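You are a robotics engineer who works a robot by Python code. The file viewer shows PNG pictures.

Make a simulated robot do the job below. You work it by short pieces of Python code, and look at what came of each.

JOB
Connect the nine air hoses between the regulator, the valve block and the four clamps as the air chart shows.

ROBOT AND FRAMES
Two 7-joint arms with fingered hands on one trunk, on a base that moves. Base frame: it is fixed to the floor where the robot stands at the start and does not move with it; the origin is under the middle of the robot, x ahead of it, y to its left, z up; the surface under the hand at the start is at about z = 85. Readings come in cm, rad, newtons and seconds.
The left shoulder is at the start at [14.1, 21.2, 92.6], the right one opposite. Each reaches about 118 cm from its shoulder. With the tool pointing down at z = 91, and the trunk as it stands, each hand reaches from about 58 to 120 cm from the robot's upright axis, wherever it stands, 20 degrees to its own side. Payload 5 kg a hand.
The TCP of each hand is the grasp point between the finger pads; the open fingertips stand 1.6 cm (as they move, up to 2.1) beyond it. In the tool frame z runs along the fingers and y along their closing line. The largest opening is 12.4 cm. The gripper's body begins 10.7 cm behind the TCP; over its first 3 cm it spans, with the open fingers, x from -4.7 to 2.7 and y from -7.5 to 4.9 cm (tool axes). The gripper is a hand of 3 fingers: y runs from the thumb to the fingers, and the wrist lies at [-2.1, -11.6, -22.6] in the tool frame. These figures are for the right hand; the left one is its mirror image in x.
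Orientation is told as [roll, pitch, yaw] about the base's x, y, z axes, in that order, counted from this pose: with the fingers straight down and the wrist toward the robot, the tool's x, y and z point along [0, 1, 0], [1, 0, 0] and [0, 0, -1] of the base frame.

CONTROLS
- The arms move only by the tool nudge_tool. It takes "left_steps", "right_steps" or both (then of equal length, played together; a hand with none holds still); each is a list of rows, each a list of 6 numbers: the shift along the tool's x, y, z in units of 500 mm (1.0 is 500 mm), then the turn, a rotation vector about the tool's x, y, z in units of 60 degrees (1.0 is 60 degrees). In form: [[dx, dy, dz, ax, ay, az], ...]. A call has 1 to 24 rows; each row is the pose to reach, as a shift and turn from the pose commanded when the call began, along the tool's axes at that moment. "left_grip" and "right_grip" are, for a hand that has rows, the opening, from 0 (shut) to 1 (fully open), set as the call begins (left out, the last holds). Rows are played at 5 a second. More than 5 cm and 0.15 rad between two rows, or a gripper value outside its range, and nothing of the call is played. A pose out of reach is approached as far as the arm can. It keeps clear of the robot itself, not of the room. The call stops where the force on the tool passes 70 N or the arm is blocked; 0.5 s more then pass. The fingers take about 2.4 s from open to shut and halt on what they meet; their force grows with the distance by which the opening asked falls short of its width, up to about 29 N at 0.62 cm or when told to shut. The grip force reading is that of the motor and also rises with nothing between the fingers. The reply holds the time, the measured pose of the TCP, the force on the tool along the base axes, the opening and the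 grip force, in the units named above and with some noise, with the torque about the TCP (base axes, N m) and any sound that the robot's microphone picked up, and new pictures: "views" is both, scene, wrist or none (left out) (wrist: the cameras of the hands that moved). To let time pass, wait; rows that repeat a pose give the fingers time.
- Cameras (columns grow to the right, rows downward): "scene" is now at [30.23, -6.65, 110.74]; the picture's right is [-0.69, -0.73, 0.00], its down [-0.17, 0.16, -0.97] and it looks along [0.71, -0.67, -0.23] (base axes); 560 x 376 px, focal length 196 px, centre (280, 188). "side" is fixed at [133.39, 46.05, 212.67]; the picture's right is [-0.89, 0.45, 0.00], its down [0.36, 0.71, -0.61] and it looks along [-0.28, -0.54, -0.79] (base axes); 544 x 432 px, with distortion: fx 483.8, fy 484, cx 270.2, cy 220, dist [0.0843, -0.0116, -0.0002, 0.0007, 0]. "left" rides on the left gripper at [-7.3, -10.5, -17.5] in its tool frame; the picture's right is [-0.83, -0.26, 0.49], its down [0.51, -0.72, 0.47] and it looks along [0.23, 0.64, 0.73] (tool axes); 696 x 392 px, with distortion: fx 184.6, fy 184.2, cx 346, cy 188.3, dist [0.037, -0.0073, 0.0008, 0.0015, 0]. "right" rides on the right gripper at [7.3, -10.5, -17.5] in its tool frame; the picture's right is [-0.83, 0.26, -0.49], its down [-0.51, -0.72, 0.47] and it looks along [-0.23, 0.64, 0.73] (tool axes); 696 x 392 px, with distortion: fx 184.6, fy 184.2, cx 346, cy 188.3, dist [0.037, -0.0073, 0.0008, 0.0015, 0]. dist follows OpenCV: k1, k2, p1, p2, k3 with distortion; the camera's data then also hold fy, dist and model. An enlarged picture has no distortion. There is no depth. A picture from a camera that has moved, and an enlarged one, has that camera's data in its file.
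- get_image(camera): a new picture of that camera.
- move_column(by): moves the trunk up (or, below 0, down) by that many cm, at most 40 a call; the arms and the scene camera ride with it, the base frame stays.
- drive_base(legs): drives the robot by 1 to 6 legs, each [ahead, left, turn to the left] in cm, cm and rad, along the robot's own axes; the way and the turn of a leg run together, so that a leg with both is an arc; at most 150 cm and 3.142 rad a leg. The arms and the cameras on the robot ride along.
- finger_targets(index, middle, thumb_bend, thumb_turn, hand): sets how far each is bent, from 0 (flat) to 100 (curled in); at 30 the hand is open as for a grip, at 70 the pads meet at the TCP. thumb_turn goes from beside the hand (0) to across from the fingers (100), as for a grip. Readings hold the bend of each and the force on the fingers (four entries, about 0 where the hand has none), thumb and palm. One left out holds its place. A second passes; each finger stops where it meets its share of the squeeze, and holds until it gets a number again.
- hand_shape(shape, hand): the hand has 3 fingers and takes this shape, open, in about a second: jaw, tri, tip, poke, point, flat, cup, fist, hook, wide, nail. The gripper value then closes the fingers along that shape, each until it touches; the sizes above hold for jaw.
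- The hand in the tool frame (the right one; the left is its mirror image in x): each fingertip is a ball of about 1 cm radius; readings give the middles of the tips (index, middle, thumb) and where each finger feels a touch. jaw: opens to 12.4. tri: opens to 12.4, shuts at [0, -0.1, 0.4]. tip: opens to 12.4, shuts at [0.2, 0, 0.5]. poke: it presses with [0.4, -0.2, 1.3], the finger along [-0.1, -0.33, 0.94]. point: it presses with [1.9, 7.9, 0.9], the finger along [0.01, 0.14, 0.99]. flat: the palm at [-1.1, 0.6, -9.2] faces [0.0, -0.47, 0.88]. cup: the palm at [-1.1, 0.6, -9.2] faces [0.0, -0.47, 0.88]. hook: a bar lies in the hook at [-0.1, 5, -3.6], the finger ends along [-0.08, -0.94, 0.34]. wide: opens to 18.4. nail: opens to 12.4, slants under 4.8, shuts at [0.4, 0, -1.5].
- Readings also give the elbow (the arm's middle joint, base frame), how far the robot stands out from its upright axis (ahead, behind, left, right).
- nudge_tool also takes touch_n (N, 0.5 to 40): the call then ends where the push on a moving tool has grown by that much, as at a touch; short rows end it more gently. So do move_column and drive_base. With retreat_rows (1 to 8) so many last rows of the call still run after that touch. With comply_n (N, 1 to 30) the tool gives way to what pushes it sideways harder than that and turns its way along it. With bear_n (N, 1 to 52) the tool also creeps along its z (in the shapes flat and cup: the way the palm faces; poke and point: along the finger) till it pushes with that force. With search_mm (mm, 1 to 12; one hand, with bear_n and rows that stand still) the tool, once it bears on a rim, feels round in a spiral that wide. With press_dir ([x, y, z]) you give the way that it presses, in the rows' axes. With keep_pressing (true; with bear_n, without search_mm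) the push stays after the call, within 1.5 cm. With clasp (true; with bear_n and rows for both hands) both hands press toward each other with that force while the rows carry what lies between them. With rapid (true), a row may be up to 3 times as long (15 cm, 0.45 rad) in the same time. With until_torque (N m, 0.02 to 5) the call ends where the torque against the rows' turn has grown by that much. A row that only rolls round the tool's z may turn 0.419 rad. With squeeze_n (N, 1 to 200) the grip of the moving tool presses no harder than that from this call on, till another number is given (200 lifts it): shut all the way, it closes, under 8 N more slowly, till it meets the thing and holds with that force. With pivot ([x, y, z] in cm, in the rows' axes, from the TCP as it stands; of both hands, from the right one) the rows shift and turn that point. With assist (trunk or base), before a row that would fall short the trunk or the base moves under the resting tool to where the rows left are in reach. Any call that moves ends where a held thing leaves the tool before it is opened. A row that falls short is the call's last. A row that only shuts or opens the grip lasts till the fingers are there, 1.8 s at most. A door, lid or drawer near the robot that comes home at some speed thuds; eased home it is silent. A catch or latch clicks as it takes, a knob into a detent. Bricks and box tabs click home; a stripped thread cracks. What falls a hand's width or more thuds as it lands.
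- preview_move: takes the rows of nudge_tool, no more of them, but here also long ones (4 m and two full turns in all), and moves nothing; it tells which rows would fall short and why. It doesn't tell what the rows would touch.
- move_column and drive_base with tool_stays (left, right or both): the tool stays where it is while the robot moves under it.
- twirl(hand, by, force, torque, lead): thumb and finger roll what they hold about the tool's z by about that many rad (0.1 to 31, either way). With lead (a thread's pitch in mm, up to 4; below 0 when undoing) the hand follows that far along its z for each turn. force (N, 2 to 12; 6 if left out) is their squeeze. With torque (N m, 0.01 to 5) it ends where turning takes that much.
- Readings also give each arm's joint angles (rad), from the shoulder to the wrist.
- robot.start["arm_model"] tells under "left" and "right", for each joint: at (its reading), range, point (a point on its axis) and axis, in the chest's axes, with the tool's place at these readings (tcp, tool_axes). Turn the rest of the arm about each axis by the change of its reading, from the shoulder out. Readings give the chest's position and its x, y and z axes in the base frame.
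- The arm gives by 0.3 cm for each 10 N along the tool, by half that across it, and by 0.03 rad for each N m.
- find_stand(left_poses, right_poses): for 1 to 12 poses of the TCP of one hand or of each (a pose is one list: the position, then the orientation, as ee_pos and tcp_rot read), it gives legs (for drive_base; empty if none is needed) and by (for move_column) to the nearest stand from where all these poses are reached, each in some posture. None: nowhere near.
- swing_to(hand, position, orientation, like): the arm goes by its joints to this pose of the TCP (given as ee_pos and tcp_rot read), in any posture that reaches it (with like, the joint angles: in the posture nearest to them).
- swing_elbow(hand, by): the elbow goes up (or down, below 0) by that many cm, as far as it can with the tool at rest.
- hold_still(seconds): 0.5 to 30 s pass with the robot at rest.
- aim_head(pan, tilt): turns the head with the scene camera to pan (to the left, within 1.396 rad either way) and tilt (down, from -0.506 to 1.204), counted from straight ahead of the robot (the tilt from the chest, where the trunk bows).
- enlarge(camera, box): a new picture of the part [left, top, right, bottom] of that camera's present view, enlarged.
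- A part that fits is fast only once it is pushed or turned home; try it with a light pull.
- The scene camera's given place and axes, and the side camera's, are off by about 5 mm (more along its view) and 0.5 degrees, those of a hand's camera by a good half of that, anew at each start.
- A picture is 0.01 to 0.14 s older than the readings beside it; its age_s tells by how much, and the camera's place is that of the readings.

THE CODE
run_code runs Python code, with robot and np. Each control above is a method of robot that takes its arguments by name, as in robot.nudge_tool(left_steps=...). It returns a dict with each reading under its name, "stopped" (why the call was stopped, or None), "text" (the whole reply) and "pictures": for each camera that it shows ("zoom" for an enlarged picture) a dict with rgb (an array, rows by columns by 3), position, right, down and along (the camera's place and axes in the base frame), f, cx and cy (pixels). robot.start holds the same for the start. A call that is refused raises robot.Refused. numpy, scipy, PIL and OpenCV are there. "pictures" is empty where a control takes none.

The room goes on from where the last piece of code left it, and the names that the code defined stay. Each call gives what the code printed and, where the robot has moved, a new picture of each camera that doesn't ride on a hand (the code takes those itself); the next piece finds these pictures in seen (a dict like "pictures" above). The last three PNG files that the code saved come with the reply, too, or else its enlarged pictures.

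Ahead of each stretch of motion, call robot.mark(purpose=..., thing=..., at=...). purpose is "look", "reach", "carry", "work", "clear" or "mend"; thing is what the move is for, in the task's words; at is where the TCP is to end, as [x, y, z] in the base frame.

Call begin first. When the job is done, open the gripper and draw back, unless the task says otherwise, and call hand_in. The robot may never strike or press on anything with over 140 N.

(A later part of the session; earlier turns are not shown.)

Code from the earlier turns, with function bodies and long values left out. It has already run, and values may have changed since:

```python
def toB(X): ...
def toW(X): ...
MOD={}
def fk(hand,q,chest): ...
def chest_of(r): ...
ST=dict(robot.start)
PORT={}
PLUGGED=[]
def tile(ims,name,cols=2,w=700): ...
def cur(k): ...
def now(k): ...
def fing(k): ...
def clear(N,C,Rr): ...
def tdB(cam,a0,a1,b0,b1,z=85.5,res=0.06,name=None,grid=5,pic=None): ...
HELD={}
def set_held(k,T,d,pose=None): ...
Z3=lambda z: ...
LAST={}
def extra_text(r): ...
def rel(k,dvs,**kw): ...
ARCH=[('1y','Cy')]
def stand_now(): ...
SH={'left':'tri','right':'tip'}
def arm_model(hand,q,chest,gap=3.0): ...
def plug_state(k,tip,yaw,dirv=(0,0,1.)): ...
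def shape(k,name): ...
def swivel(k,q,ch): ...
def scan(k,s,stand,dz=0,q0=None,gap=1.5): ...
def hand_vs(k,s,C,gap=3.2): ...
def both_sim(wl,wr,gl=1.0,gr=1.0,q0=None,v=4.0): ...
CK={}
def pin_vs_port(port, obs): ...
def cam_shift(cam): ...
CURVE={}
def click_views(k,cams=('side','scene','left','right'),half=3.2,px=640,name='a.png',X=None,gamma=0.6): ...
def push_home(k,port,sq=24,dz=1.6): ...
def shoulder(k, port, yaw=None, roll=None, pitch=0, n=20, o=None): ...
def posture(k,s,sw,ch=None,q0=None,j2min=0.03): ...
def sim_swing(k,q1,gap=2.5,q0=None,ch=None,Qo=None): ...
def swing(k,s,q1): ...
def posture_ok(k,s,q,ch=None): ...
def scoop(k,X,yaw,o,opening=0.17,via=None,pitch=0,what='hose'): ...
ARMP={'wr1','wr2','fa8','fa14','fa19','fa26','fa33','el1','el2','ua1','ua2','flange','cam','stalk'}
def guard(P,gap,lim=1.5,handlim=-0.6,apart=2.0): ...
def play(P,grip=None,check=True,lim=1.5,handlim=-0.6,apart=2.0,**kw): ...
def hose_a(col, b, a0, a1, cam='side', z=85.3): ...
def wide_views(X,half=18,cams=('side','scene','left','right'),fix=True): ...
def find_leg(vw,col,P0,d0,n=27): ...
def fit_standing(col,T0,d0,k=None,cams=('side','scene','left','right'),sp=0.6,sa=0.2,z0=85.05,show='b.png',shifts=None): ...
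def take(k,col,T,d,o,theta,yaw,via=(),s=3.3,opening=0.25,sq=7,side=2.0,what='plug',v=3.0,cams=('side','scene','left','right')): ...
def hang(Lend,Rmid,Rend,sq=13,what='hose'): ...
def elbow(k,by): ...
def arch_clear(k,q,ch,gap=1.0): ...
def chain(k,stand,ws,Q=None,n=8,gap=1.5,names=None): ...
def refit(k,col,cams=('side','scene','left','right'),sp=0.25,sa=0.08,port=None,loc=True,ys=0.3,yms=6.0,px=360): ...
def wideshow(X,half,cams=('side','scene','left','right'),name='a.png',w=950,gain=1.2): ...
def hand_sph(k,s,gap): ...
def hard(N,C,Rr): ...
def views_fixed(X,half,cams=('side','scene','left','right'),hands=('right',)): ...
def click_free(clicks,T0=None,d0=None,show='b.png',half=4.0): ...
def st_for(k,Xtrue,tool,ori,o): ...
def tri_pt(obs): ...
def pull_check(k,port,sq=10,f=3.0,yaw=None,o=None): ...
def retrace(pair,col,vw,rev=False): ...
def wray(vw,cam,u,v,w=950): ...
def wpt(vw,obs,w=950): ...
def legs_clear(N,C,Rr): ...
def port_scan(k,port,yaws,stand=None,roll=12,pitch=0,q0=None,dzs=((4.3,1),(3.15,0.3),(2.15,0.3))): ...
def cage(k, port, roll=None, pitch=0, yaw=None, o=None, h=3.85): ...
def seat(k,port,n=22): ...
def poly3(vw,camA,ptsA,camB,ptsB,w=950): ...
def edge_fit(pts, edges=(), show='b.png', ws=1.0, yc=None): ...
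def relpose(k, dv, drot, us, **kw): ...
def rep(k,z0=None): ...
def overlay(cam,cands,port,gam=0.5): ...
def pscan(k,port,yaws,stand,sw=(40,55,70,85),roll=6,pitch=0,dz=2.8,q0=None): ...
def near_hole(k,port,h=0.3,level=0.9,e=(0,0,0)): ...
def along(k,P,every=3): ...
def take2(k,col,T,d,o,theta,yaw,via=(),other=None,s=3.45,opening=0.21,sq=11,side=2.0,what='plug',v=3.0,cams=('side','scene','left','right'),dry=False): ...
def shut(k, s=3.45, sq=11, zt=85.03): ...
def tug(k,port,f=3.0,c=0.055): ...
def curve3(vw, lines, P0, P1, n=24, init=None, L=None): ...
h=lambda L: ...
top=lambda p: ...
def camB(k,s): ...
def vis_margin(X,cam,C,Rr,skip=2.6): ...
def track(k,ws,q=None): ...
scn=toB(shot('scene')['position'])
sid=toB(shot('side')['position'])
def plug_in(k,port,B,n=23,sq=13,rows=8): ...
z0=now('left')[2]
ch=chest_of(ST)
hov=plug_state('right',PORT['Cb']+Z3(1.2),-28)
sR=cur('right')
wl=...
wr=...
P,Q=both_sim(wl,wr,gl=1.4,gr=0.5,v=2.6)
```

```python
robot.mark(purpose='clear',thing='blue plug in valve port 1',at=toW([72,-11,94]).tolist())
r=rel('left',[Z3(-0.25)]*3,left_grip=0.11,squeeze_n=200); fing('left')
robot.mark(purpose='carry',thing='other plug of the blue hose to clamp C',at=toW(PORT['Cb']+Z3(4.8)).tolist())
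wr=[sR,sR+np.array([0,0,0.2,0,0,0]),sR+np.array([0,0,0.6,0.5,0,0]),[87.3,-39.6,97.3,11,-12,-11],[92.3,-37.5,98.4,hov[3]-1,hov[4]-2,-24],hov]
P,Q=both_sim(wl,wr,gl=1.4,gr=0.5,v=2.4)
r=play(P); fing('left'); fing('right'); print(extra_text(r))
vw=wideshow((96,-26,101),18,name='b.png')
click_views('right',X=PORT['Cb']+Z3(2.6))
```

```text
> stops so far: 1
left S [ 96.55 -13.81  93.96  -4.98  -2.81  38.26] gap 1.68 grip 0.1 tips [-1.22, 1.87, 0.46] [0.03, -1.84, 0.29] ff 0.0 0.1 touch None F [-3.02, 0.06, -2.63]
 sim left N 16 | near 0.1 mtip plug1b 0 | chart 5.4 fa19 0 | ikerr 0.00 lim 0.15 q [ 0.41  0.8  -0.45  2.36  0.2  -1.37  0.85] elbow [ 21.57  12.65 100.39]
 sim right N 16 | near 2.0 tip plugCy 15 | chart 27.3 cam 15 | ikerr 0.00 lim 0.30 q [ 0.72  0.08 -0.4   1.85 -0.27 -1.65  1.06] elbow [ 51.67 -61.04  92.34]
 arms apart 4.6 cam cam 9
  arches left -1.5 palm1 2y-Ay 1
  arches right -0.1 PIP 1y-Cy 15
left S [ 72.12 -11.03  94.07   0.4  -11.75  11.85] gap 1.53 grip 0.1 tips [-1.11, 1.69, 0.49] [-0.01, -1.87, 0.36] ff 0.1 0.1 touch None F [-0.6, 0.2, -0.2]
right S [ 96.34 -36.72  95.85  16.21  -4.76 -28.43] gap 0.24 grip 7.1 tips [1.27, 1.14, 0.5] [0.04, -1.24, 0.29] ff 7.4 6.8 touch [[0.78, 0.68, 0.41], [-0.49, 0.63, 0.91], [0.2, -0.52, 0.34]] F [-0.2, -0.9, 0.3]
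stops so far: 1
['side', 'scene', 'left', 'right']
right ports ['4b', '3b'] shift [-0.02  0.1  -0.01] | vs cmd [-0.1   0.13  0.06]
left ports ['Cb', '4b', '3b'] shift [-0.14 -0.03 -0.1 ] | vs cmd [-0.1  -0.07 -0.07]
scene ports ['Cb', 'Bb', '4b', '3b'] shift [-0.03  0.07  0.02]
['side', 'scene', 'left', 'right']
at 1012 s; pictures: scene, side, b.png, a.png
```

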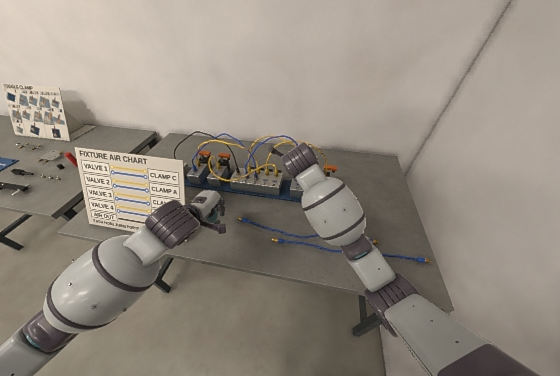

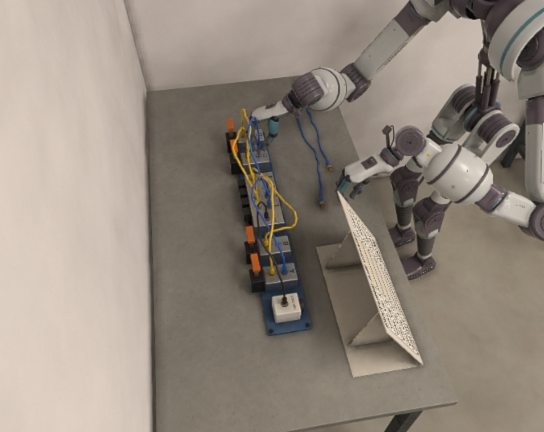

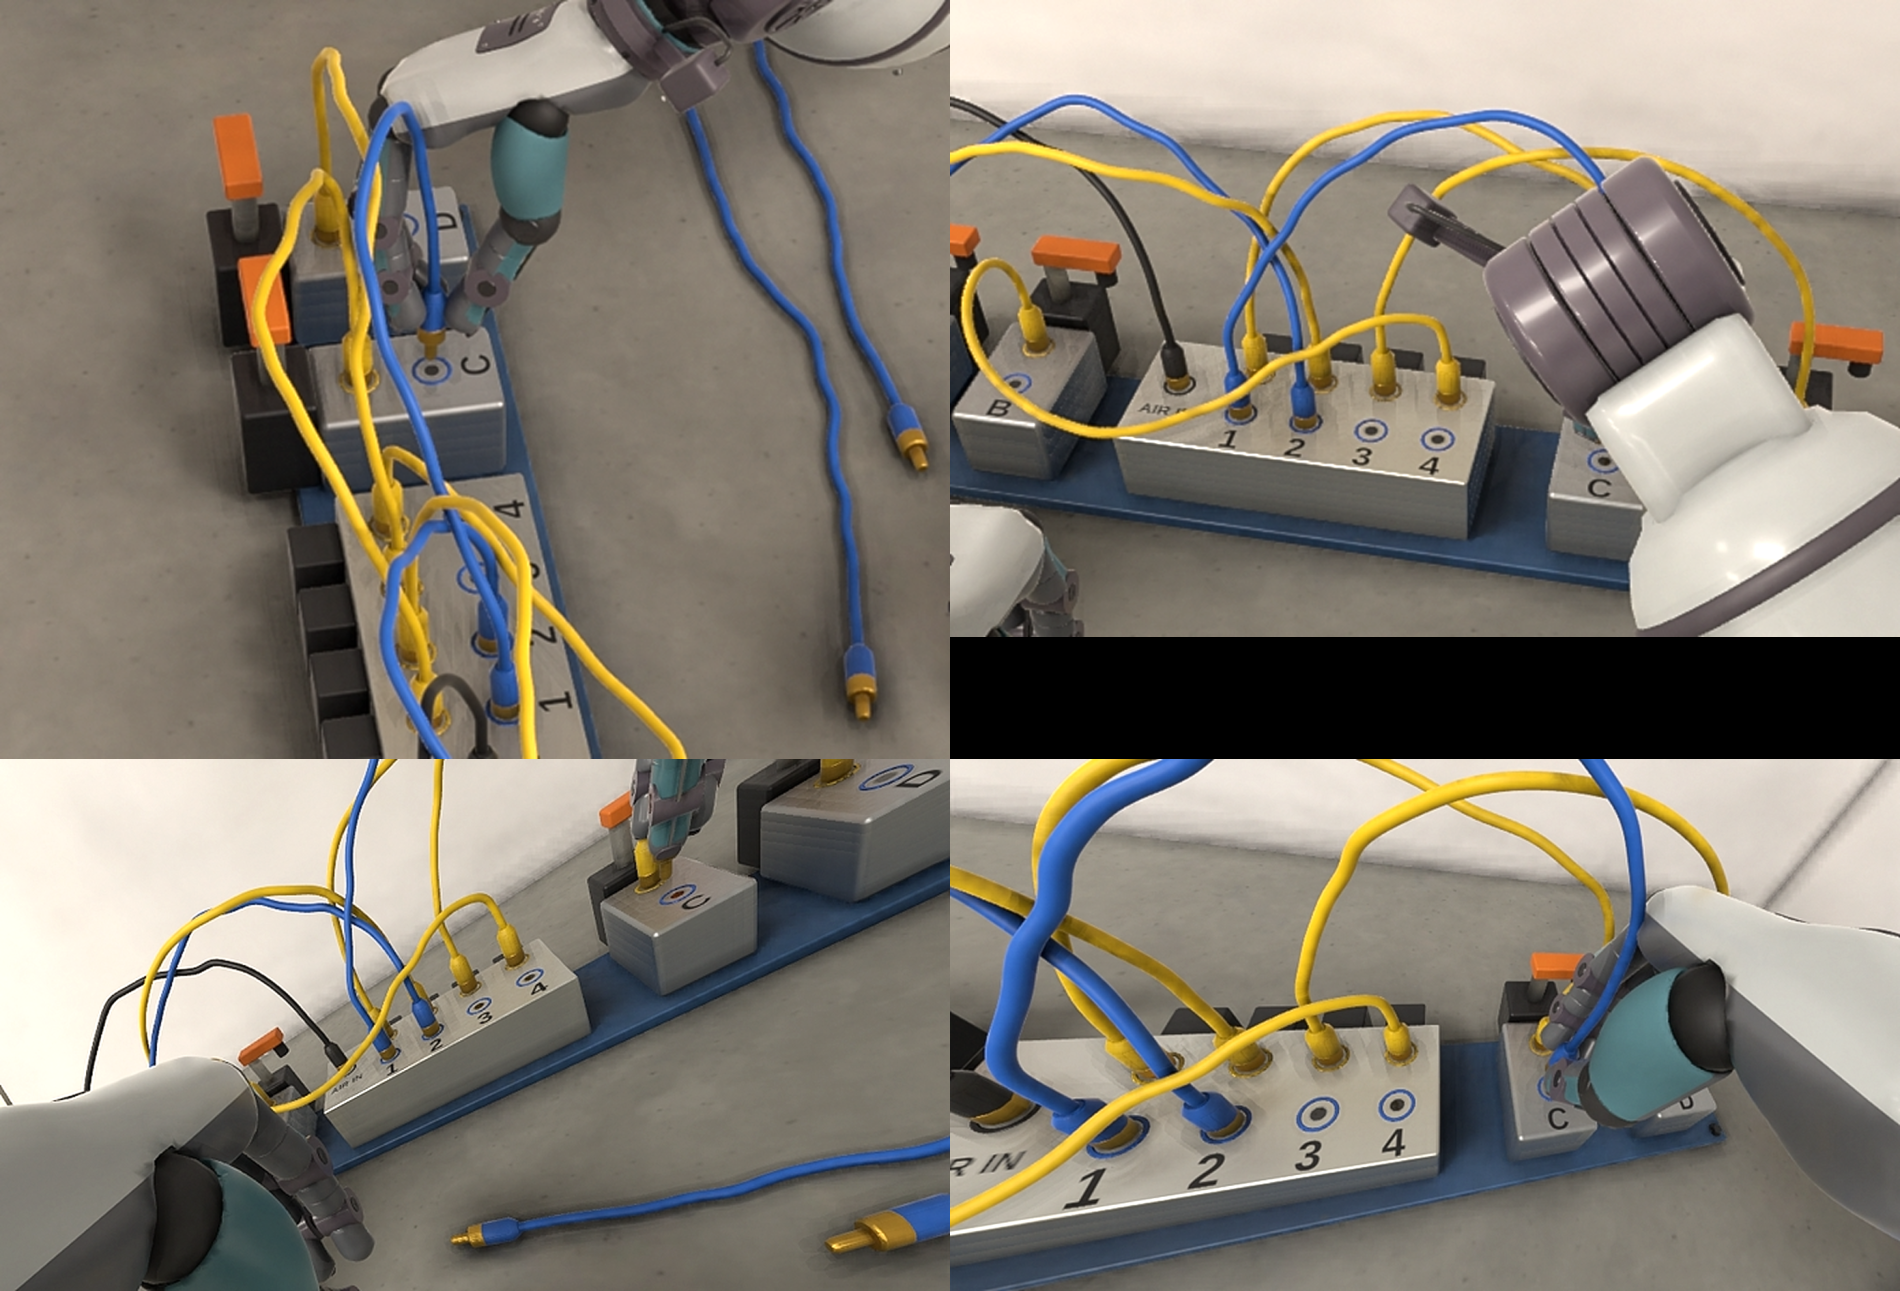

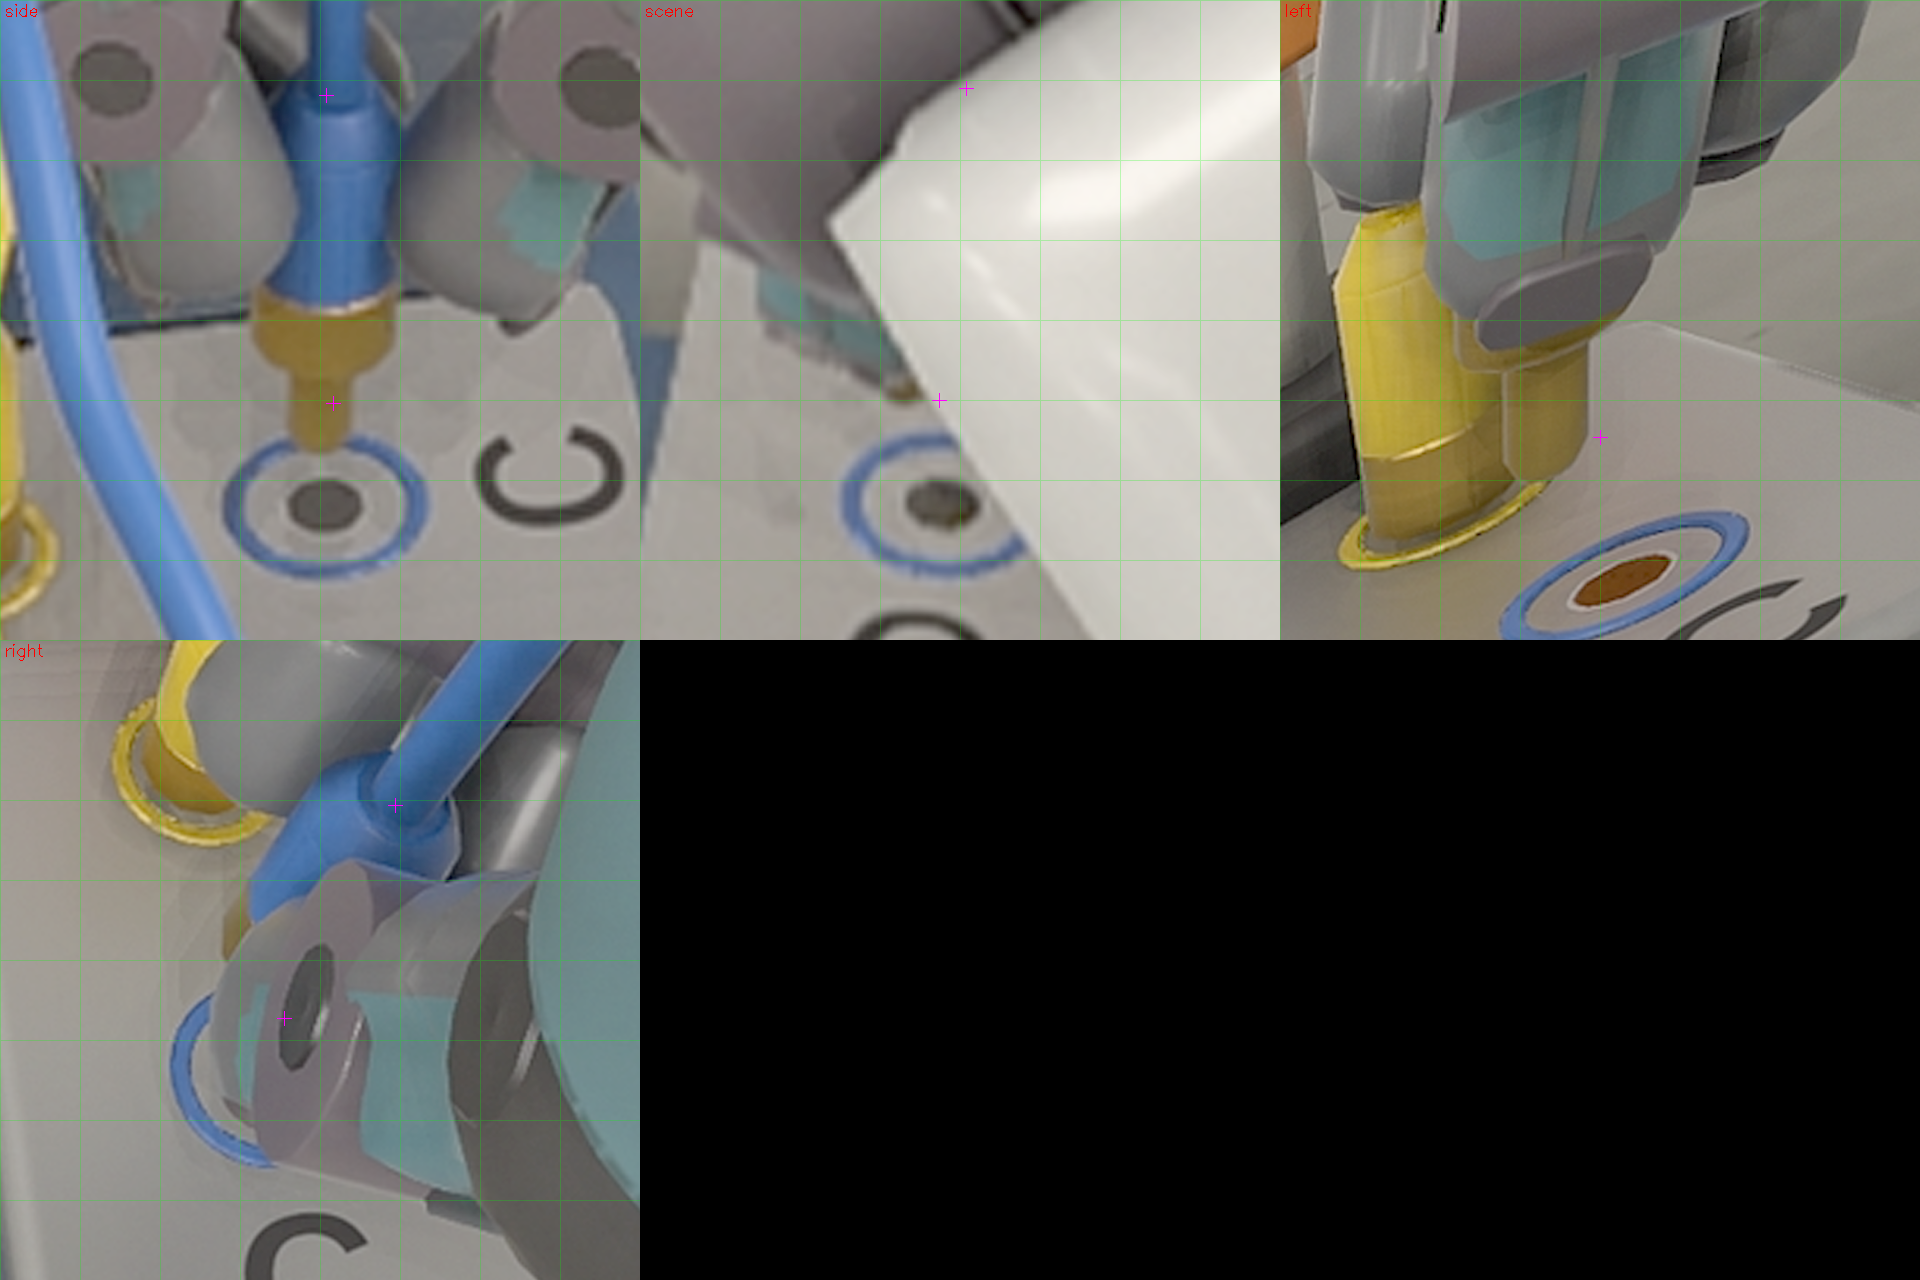

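```python
B=pin_vs_port('Cb',[('side',(319,423),(325,506)),('left',(266,447),(342,581)),('scene',(264,373),(302,504))])
Xt=pin_vs_port('Cb',[('side',(336,98),(325,506)),('right',(404,158),None)]); d2=(Xt-B)/np.linalg.norm(Xt-B); print(d2,np.linalg.norm(Xt-B))
T,d=edge_fit([('side',0.33,319,423),('side',4.5,336,98),('left',0.33,266,447),('right',4.5,404,158)],[('right',0.8,222,305,None),('left',0.3,223,385,None),('left',0.3,308,360,None)],ws=0.3,show=None)
dm=(d+d2)/np.linalg.norm(d+d2); print(dm)
if abs(dm[2])>0.97 and np.linalg.norm((B-PORT['Cb'])[:2])<0.8:
    pose=CK['pose']; LAST['right']=(B-0.33*dm,dm,pose); set_held('right',B-0.33*dm,dm,pose)
    near_hole('right','Cb',h=0.22,level=0.8)
    click_views('right',cams=('side','scene','left'),X=PORT['Cb']+Z3(1),half=2)
```

```text
side port off [-0.  0.]
   left port off [-2.  1.]
   scene port off [-1. -1.]
ball - port [0.11 0.5  1.67] miss [0.0, 0.0, 0.01]
   side port off [-0.  0.]
ball - port [-0.15  0.14  5.82] miss [0.09, 0.09]
[-0.06 -0.09  0.99] 4.173098141203582
right tip [ 96.6  -36.44  92.42] dir [-0.03 -0.06  1.  ] elev 85.9 az -116.5 | in hand: theta 78.0 yawmis 5.0 pinch at 3.72 offset [-0.09  0.15 -0.01] | sd [0.06 0.06 0.06] chi 26.0
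[-0.05 -0.08  1.  ]
right S [ 96.68 -36.98  94.99  12.09  -4.58 -28.03] gap 0.11 grip 6.7 tips [1.45, 1.21, 0.57] [-0.01, -1.38, 0.46] ff 5.5 6.4 touch [[0.8, 0.76, 0.41], [-0.61, 0.42, 1.1], [0.23, -0.44, 0.45]] F [0.6, 0.1, -0.3]
right ports ['4b', '3b'] shift [0.12 0.1  0.04] | vs cmd [0.1  0.22 0.05]
left ports ['Cb', '4b', '3b'] shift [-0.14 -0.03 -0.11] | vs cmd [-0.1  -0.07 -0.07]
scene ports ['Bb', '4b', '3b'] shift [-0.04  0.07  0.02]
['side', 'scene', 'left']
at 1013 s; pictures: scene, side, a.png
```

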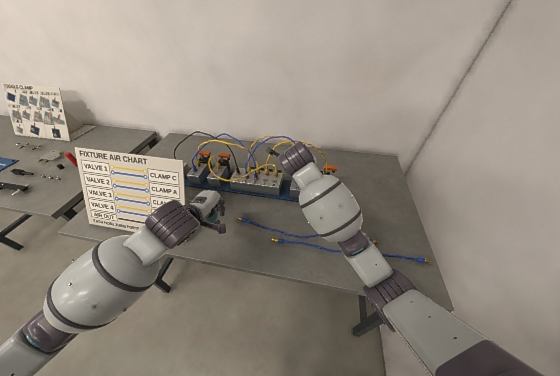

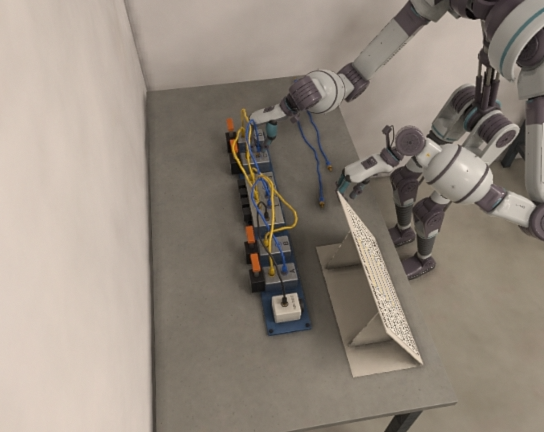

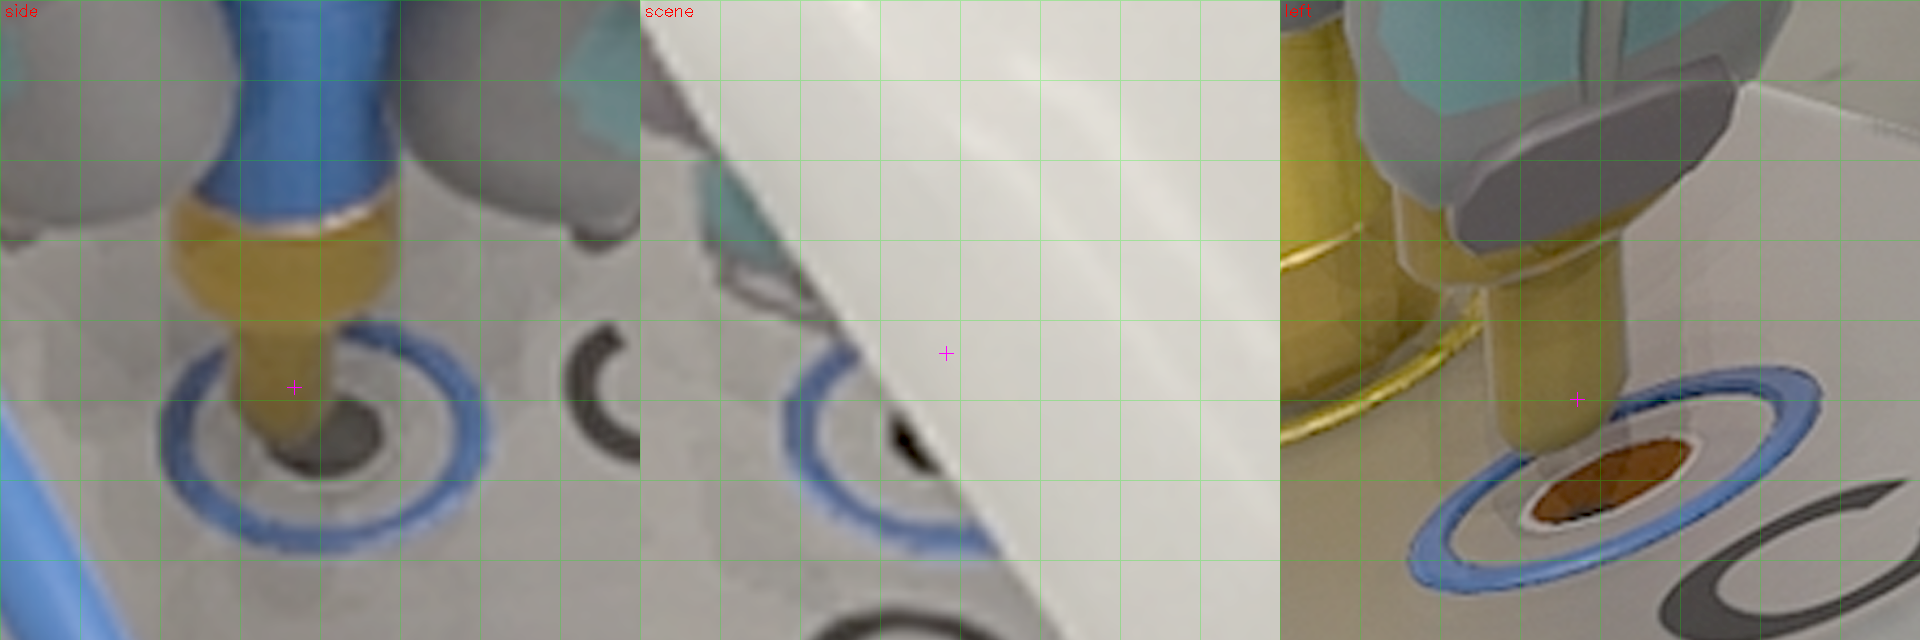

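```python
B=pin_vs_port('Cb',[('side',(281,392),(323,435)),('left',(282,397),(333,482))])
if np.linalg.norm((B-PORT['Cb'])[:2])<0.36:
    ok=plug_in('right','Cb',B,sq=15,n=24,rows=7); print(ok)
```

```text
side port off [-0.  1.]
   left port off [-2.  2.]
ball - port [0.28 0.12 0.55] miss [0.01, 0.01]
  > stops so far: 1 | stopped in row 7 (right hand): the force on the tool changed by as much as was asked; the commanded pose now lies on the row's line, as far along as the tool got
right S [ 96.29 -37.06  94.26  12.09  -4.58 -28.03] gap 0.01 grip 9.6 tips [1.45, 1.21, 0.57] [-0.12, -1.21, 0.33] ff 7.6 9.3 touch [[0.76, 0.75, 0.51], [-0.58, 0.37, 0.45], [0.13, -0.4, 0.52]] F [0.4, 0.7, -0.3]
   sank 0.73 F [ 0.18  0.79 -0.3 ] M [ 0.04  0.01 -0.02] [7.6, 2.9, 0.0, 0.0, 9.3, 0.0] [[1.45, 1.21, 0.57], [-1.27, 0.61, 0.4], [-0.12, -1.21, 0.33]]
depth 0.51
  > heard: snap | stops so far: 1
right S [ 96.19 -36.92  92.94  12.55  -4.87 -28.03] gap 0.12 grip 15.2 tips [1.38, 1.29, 0.61] [0.01, -0.97, 0.22] ff 15.1 17.4 touch [[0.85, 0.92, 0.47], [-0.48, 0.38, 0.34], [0.08, -0.23, 0.4]] F [-0.91, 1.34, 13.01]
   sank 2.05 F [-1.26  1.01 13.01] M [ 0.07 -0.04  0.02] [15.1, 6.4, 0.1, 0.0, 17.4, 0.1] [[1.38, 1.29, 0.61], [-1.29, 0.42, 0.19], [0.01, -0.97, 0.22]]
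True
at 1017 s; pictures: scene, side
```

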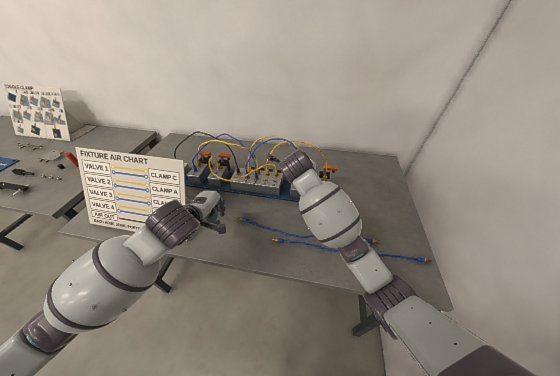

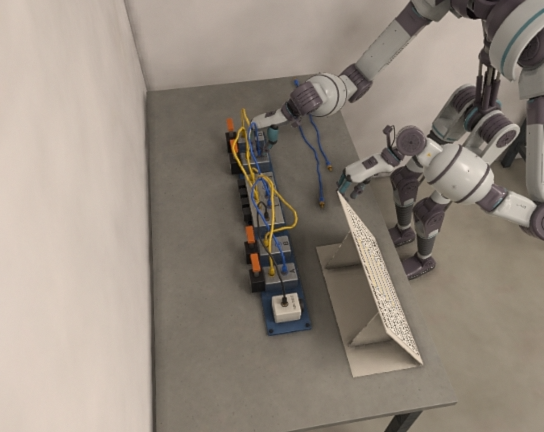

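```python
print(tug('right','Cb',c=0.075))
click_views('right',cams=('side','left'),X=PORT['Cb']+Z3(1.5),half=2.6)
from PIL import Image
Image.fromarray(tdB('side',62,90,-92,-8,z=85.3,res=0.05)).save('b.png')
```

```text
> stops so far: 1
right S [ 96.18 -36.75  93.08  11.8   -4.41 -28.03] gap 0.06 grip 15.3 tips [1.38, 1.29, 0.61] [-0.07, -1.03, 0.31] ff 12.5 13.5 touch [[0.89, 0.91, 0.55], [-0.54, 0.34, 0.29], [0.03, -0.3, 0.39]] F [-1.74, 1.44, -7.2]
   sank -0.14 F [-2.09  0.87 -7.2 ] M [ 0.01  0.11 -0.02] [12.5, 8.2, 0.1, 0.0, 13.5, 0.0] [[1.38, 1.29, 0.61], [-1.31, 0.28, 0.12], [-0.07, -1.03, 0.31]]
pull 7.2 N, hand rose 0.14
True
right ports ['4b', '3b'] shift [0.03 0.17 0.01] | vs cmd [ 0.14 -0.    0.09]
left ports ['4b', '3b'] shift [-0.1  -0.06 -0.16] | vs cmd [-0.1  -0.05  0.05]
['side', 'left']
at 1018 s; pictures: scene, side, a.png, b.png
```

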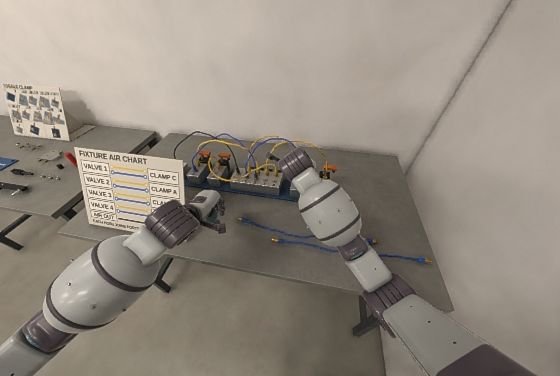

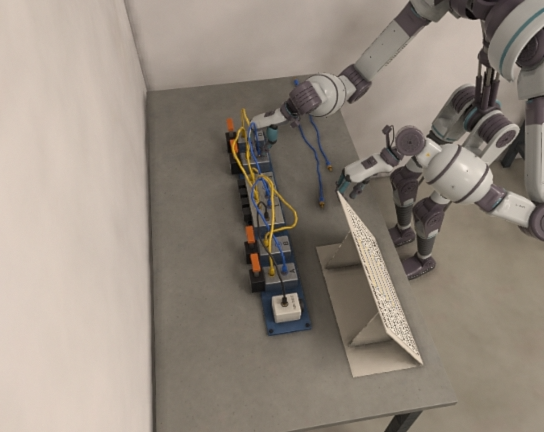

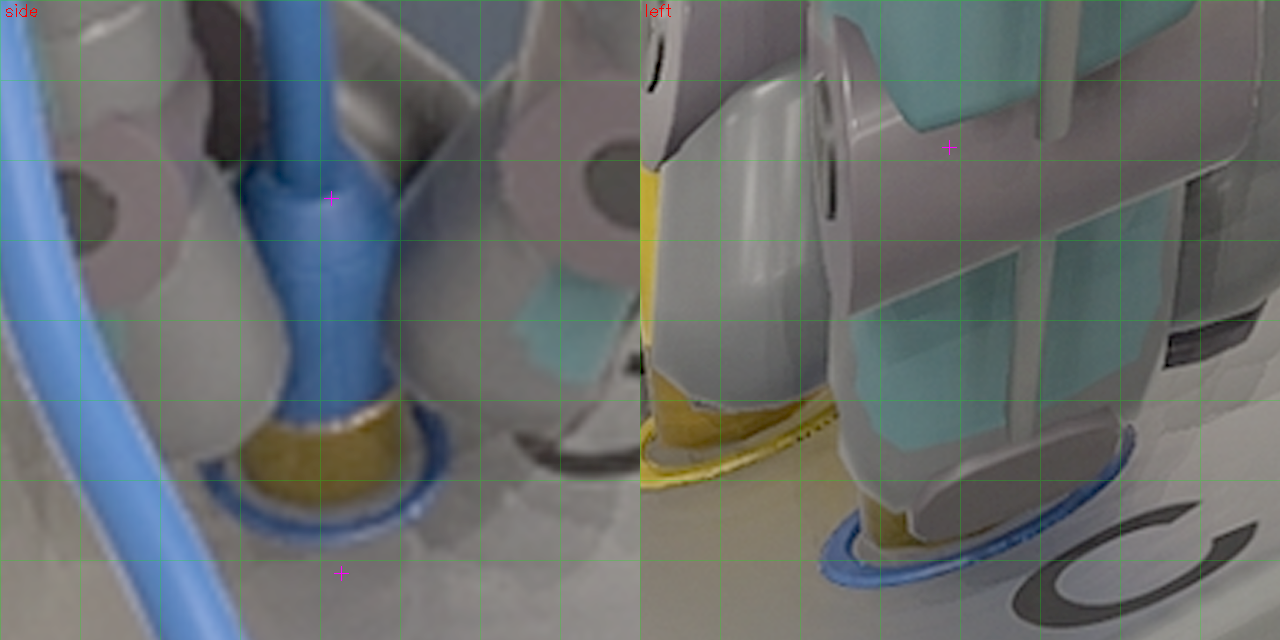

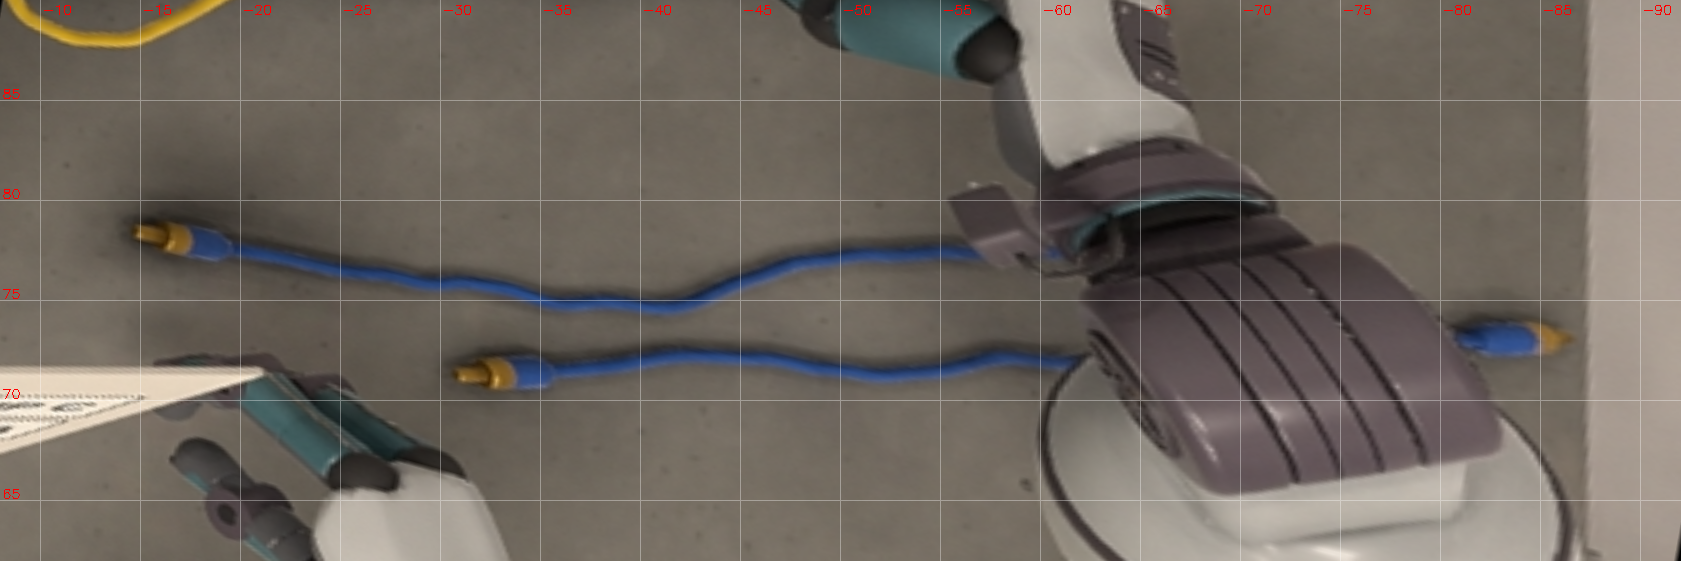

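```python
PLUGGED.append('Cb'); ARCH.append(('1b','Cb'))
CURVE[('1b','Cb')]=np.array([np.array(top('1b'))+(np.array(top('Cb'))-np.array(top('1b')))*(1-np.cos(t))/2+np.array([2.5,0,17])*np.sin(t) for t in np.linspace(0,np.pi,47)])
robot.mark(purpose='clear',thing='blue plug in clamp C',at=toW([88,-45,101]).tolist())
r=rel('right',[Z3(-0.3)]*3,right_grip=0.12,squeeze_n=200); fing('right')
a0,yw=hose_a('b',-50.5,74,81)
wr=[[96.1,-37.0,95.8,12,-4.5,-28],[94.6,-39.6,98.6,11,-5,-26],[88,-45,100,6,-5,-15],[a0+1.2,-50.3,97.5,0,-4,-3]]
P,Q=both_sim(None,wr,gr=1.5,v=3.0); along('right',P)
robot.mark(purpose='reach',thing='near blue hose',at=toW([a0,-50.5,86.3]).tolist())
r=play(P); fing('right')
shape('right','nail')
a0,yw=hose_a('b',-50.5,74,81); hose_a('b',-50.5,74,81,cam='right')
P,Q=both_sim(None,[[a0+0.1,-50.5,86.3,0,-1,-2]],gr=1.9,v=1.2); along('right',P)
vw=wideshow((96,-26,101),18,cams=('side','scene','left'),name='b.png')
```

```text
> stops so far: 1
right S [ 96.34 -36.96  92.94  12.03  -4.64 -28.03] gap 1.83 grip 0.1 tips [1.26, 1.81, 0.45] [0.02, -1.95, 0.27] ff 0.6 0.1 touch [[0.72, 0.93, 0.19], None, None] F [-0.82, 0.8, -0.78]
hose at a=77.14 slope -4.5 deg, width 0.55, cols 100%
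 sim right N 11 | near -0.1 tip plugCb 0 | chart 26.3 cam 0 | ikerr 0.00 lim 0.14 q [ 0.55  0.54 -0.46  2.37  0.12 -1.83  0.85] elbow [ 46.51 -83.41  94.6 ]
 arms apart 18.1 cam cam 10
  arches right -0.4 PIP 1y-Cy 0
0 [ 96 -37  93  12  -5 -28] el [ 55 -66  94] sw 25 j6 0.31
3 [ 94 -40  99  11  -5 -26] el [ 56 -68  95] sw 27 j6 0.20
6 [ 87 -46 100   5  -5 -13] el [ 52 -76  95] sw 32 j6 0.15
9 [ 79 -50  98   0  -4  -4] el [ 47 -83  95] sw 37 j4 0.15
10 [ 78 -50  98   0  -4  -3] el [ 47 -83  95] sw 37 j4 0.14
GUARD: ['right wall 2.6 row 10'] ... ['right wall 2.6 row 10']
Traceback (most recent call last):
  File "code503", line 9, in <module>
    r=play(P); fing('right')
  File "code219", line 25, in play
    if m: print('GUARD:',m[:3],'...',m[-2:]); raise RuntimeError('guard')
                                              ^^^^^^^^^^^^^^^^^^^^^^^^^^^
RuntimeError: guard
at 1019 s; pictures: scene, side, 4833_zoom.png
```

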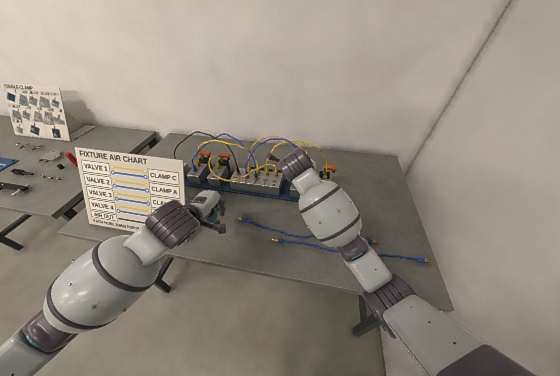

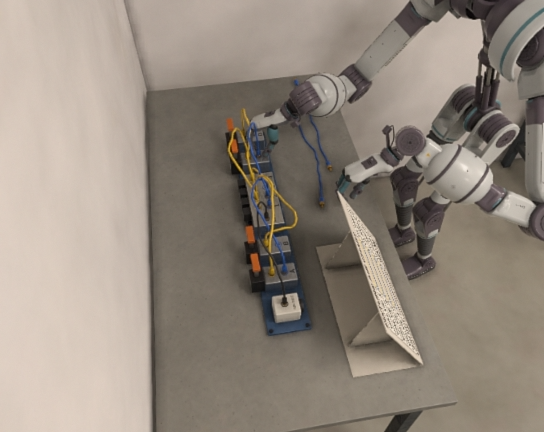

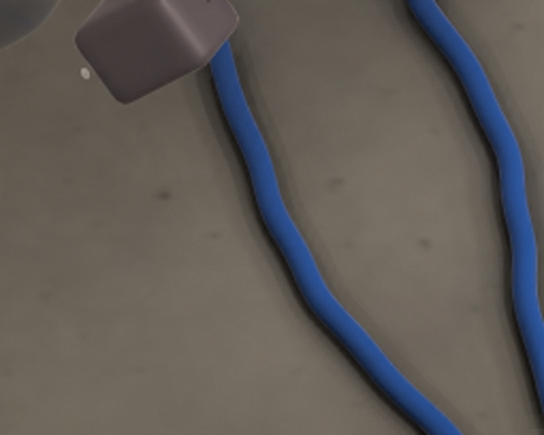

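```python
ch=chest_of(ST); SH['right']='nail'; rng=MOD['right']['rng']
for s in ([77.2,-50.5,86.2,0,-1,2],[71.4,-54,86.2,0,-1,0],[72,-58,86.2,0,-1,0],[72,-62,86.2,0,-1,0]):
    out=scan('right',np.array(s,float),tuple(stand_now()),q0=np.array(ST['right_joint angles']),gap=2); t=''
    for w_ in (0,10,20,30):
        o=out[int(np.argmin([abs(o[0]-w_) for o in out]))]; N,C,Rr=arm_model('right',o[3],ch,2); a=np.array([n in ARMP for n in N]); pad=np.zeros((5,3))+np.array([50,-40,200.])
        ca=clear(['-']*5+[n for n in N if n in ARMP],np.r_[pad,C[a]],np.r_[np.zeros(5),Rr[a]])
        t+=' | sw %.0f lim %.2f %s wall %.1f el %s'%(o[0],o[2],ca[0],(C[:,1]-Rr).min()+95.3,np.round(toB(fk('right',o[3],ch)[2][3])).astype(int))
    print(s,t)
SH['right']='tri'
```

```text
[77.2, -50.5, 86.2, 0, -1, 2]  | sw 2 lim 0.25 (7.8, 'fa19', 'table') wall 21.3 el [ 29 -64  86] | sw 8 lim 0.25 (7.6, 'fa19', 'table') wall 17.3 el [ 30 -68  86] | sw 20 lim 0.25 (7.5, 'fa19', 'table') wall 10.0 el [ 33 -76  88] | sw 32 lim 0.25 (3.6, 'el1', 'wallR') wall 3.6 el [ 37 -82  91]
[71.4, -54, 86.2, 0, -1, 0]  | sw -1 lim 0.13 (11.7, 'fa14', 'table') wall 21.6 el [ 22 -64  86] | sw 11 lim 0.13 (11.4, 'fa14', 'table') wall 13.3 el [ 24 -72  87] | sw 17 lim 0.13 (9.4, 'el1', 'wallR') wall 9.4 el [ 26 -76  88] | sw 29 lim 0.13 (2.5, 'el1', 'wallR') wall 2.5 el [ 30 -83  90]
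[72, -58, 86.2, 0, -1, 0]  | sw -2 lim 0.12 (11.5, 'fa14', 'table') wall 23.0 el [ 22 -62  86] | sw 10 lim 0.12 (11.4, 'fa14', 'table') wall 14.4 el [ 23 -71  87] | sw 22 lim 0.12 (6.4, 'el1', 'wallR') wall 6.4 el [ 25 -79  89] | sw 28 lim 0.12 (2.7, 'el1', 'wallR') wall 2.7 el [ 27 -83  90]
[72, -62, 86.2, 0, -1, 0]  | sw -3 lim 0.12 (11.5, 'fa14', 'table') wall 23.9 el [ 22 -61  86] | sw 9 lim 0.12 (11.6, 'fa14', 'table') wall 15.6 el [ 22 -70  87] | sw 22 lim 0.12 (7.2, 'el1', 'wallR') wall 7.2 el [ 23 -78  89] | sw 28 lim 0.12 (3.2, 'el1', 'wallR') wall 3.2 el [ 24 -82  90]
at 1019 s; pictures: none, as the robot has not moved
```

```python
wr=[[96.1,-37.0,95.8,12,-4.5,-28],[94.6,-39.6,98.6,11,-5,-26],[89,-44,100,6,-7,-16],[84,-46.5,99.5,3,-7,-8]]
P,Q=both_sim(None,wr,gr=1.5,v=3.0)
r=play(P); fing('right')
elbow('right',-3.5)
shape('right','nail')
a0,yw=hose_a('b',-50.5,74,81); hose_a('b',-50.5,74,81,cam='right')
P,Q=both_sim(None,[[79,-49.7,95,1,-4,0],[a0+0.1,-50.5,86.3,0,-1,3]],gr=1.9,v=1.5); along('right',P); print(guard(P,{'left':1.5,'right':2}))
vw=wideshow((96,-26,101),18,name='b.png')
```

```text
sim right N 9 | near -0.1 tip plugCb 0 | chart 26.3 cam 0 | ikerr 0.00 lim 0.17 q [ 0.66  0.45 -0.5   2.26  0.04 -1.83  0.91] elbow [ 50.77 -78.56  94.66]
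 arms apart 17.6 cam cam 8
  arches right -0.4 PIP 1y-Cy 0
right S [ 84.01 -46.51  99.66   3.04  -7.28  -7.98] gap 1.59 grip 0.0 tips [1.32, 1.67, 0.5] [0.02, -1.95, 0.27] ff 0.1 0.1 touch None F [-0.2, -0.6, 0.1]
elbow  [ 0.59  0.33 -0.4   2.26 -0.05 -1.82  0.76] [ 47.78 -73.85  91.62] sw 25
hose at a=77.14 slope -4.5 deg, width 0.55, cols 100%
hose at a=76.98 slope -4.6 deg, width 0.55, cols 100%
 sim right N 13 | near 1.7 imid table 12 | chart 38.0 cam 0 | ikerr 0.00 lim 0.19 q [ 0.3   0.47 -0.37  2.22  0.06 -1.51  0.68] elbow [ 36.21 -82.54  90.86]
 arms apart 17.7 cam cam 0
  arches right 10.6 PIP 3y-Dy 0
0 [ 83 -46 101   3  -7  -7] el [ 48 -74  92] sw 25 j6 0.19
3 [ 81 -49  98   2  -5  -3] el [ 44 -78  91] sw 28 j4 0.21
6 [ 79 -50  94   1  -4   0] el [ 41 -81  91] sw 30 j4 0.21
9 [ 78 -50  90   0  -2   2] el [ 38 -82  91] sw 31 j4 0.25
12 [ 77 -50  86   0  -1   3] el [ 36 -83  91] sw 32 j4 0.29
[]
['side', 'scene', 'left', 'right']
at 1024 s; pictures: scene, side, b.png
```

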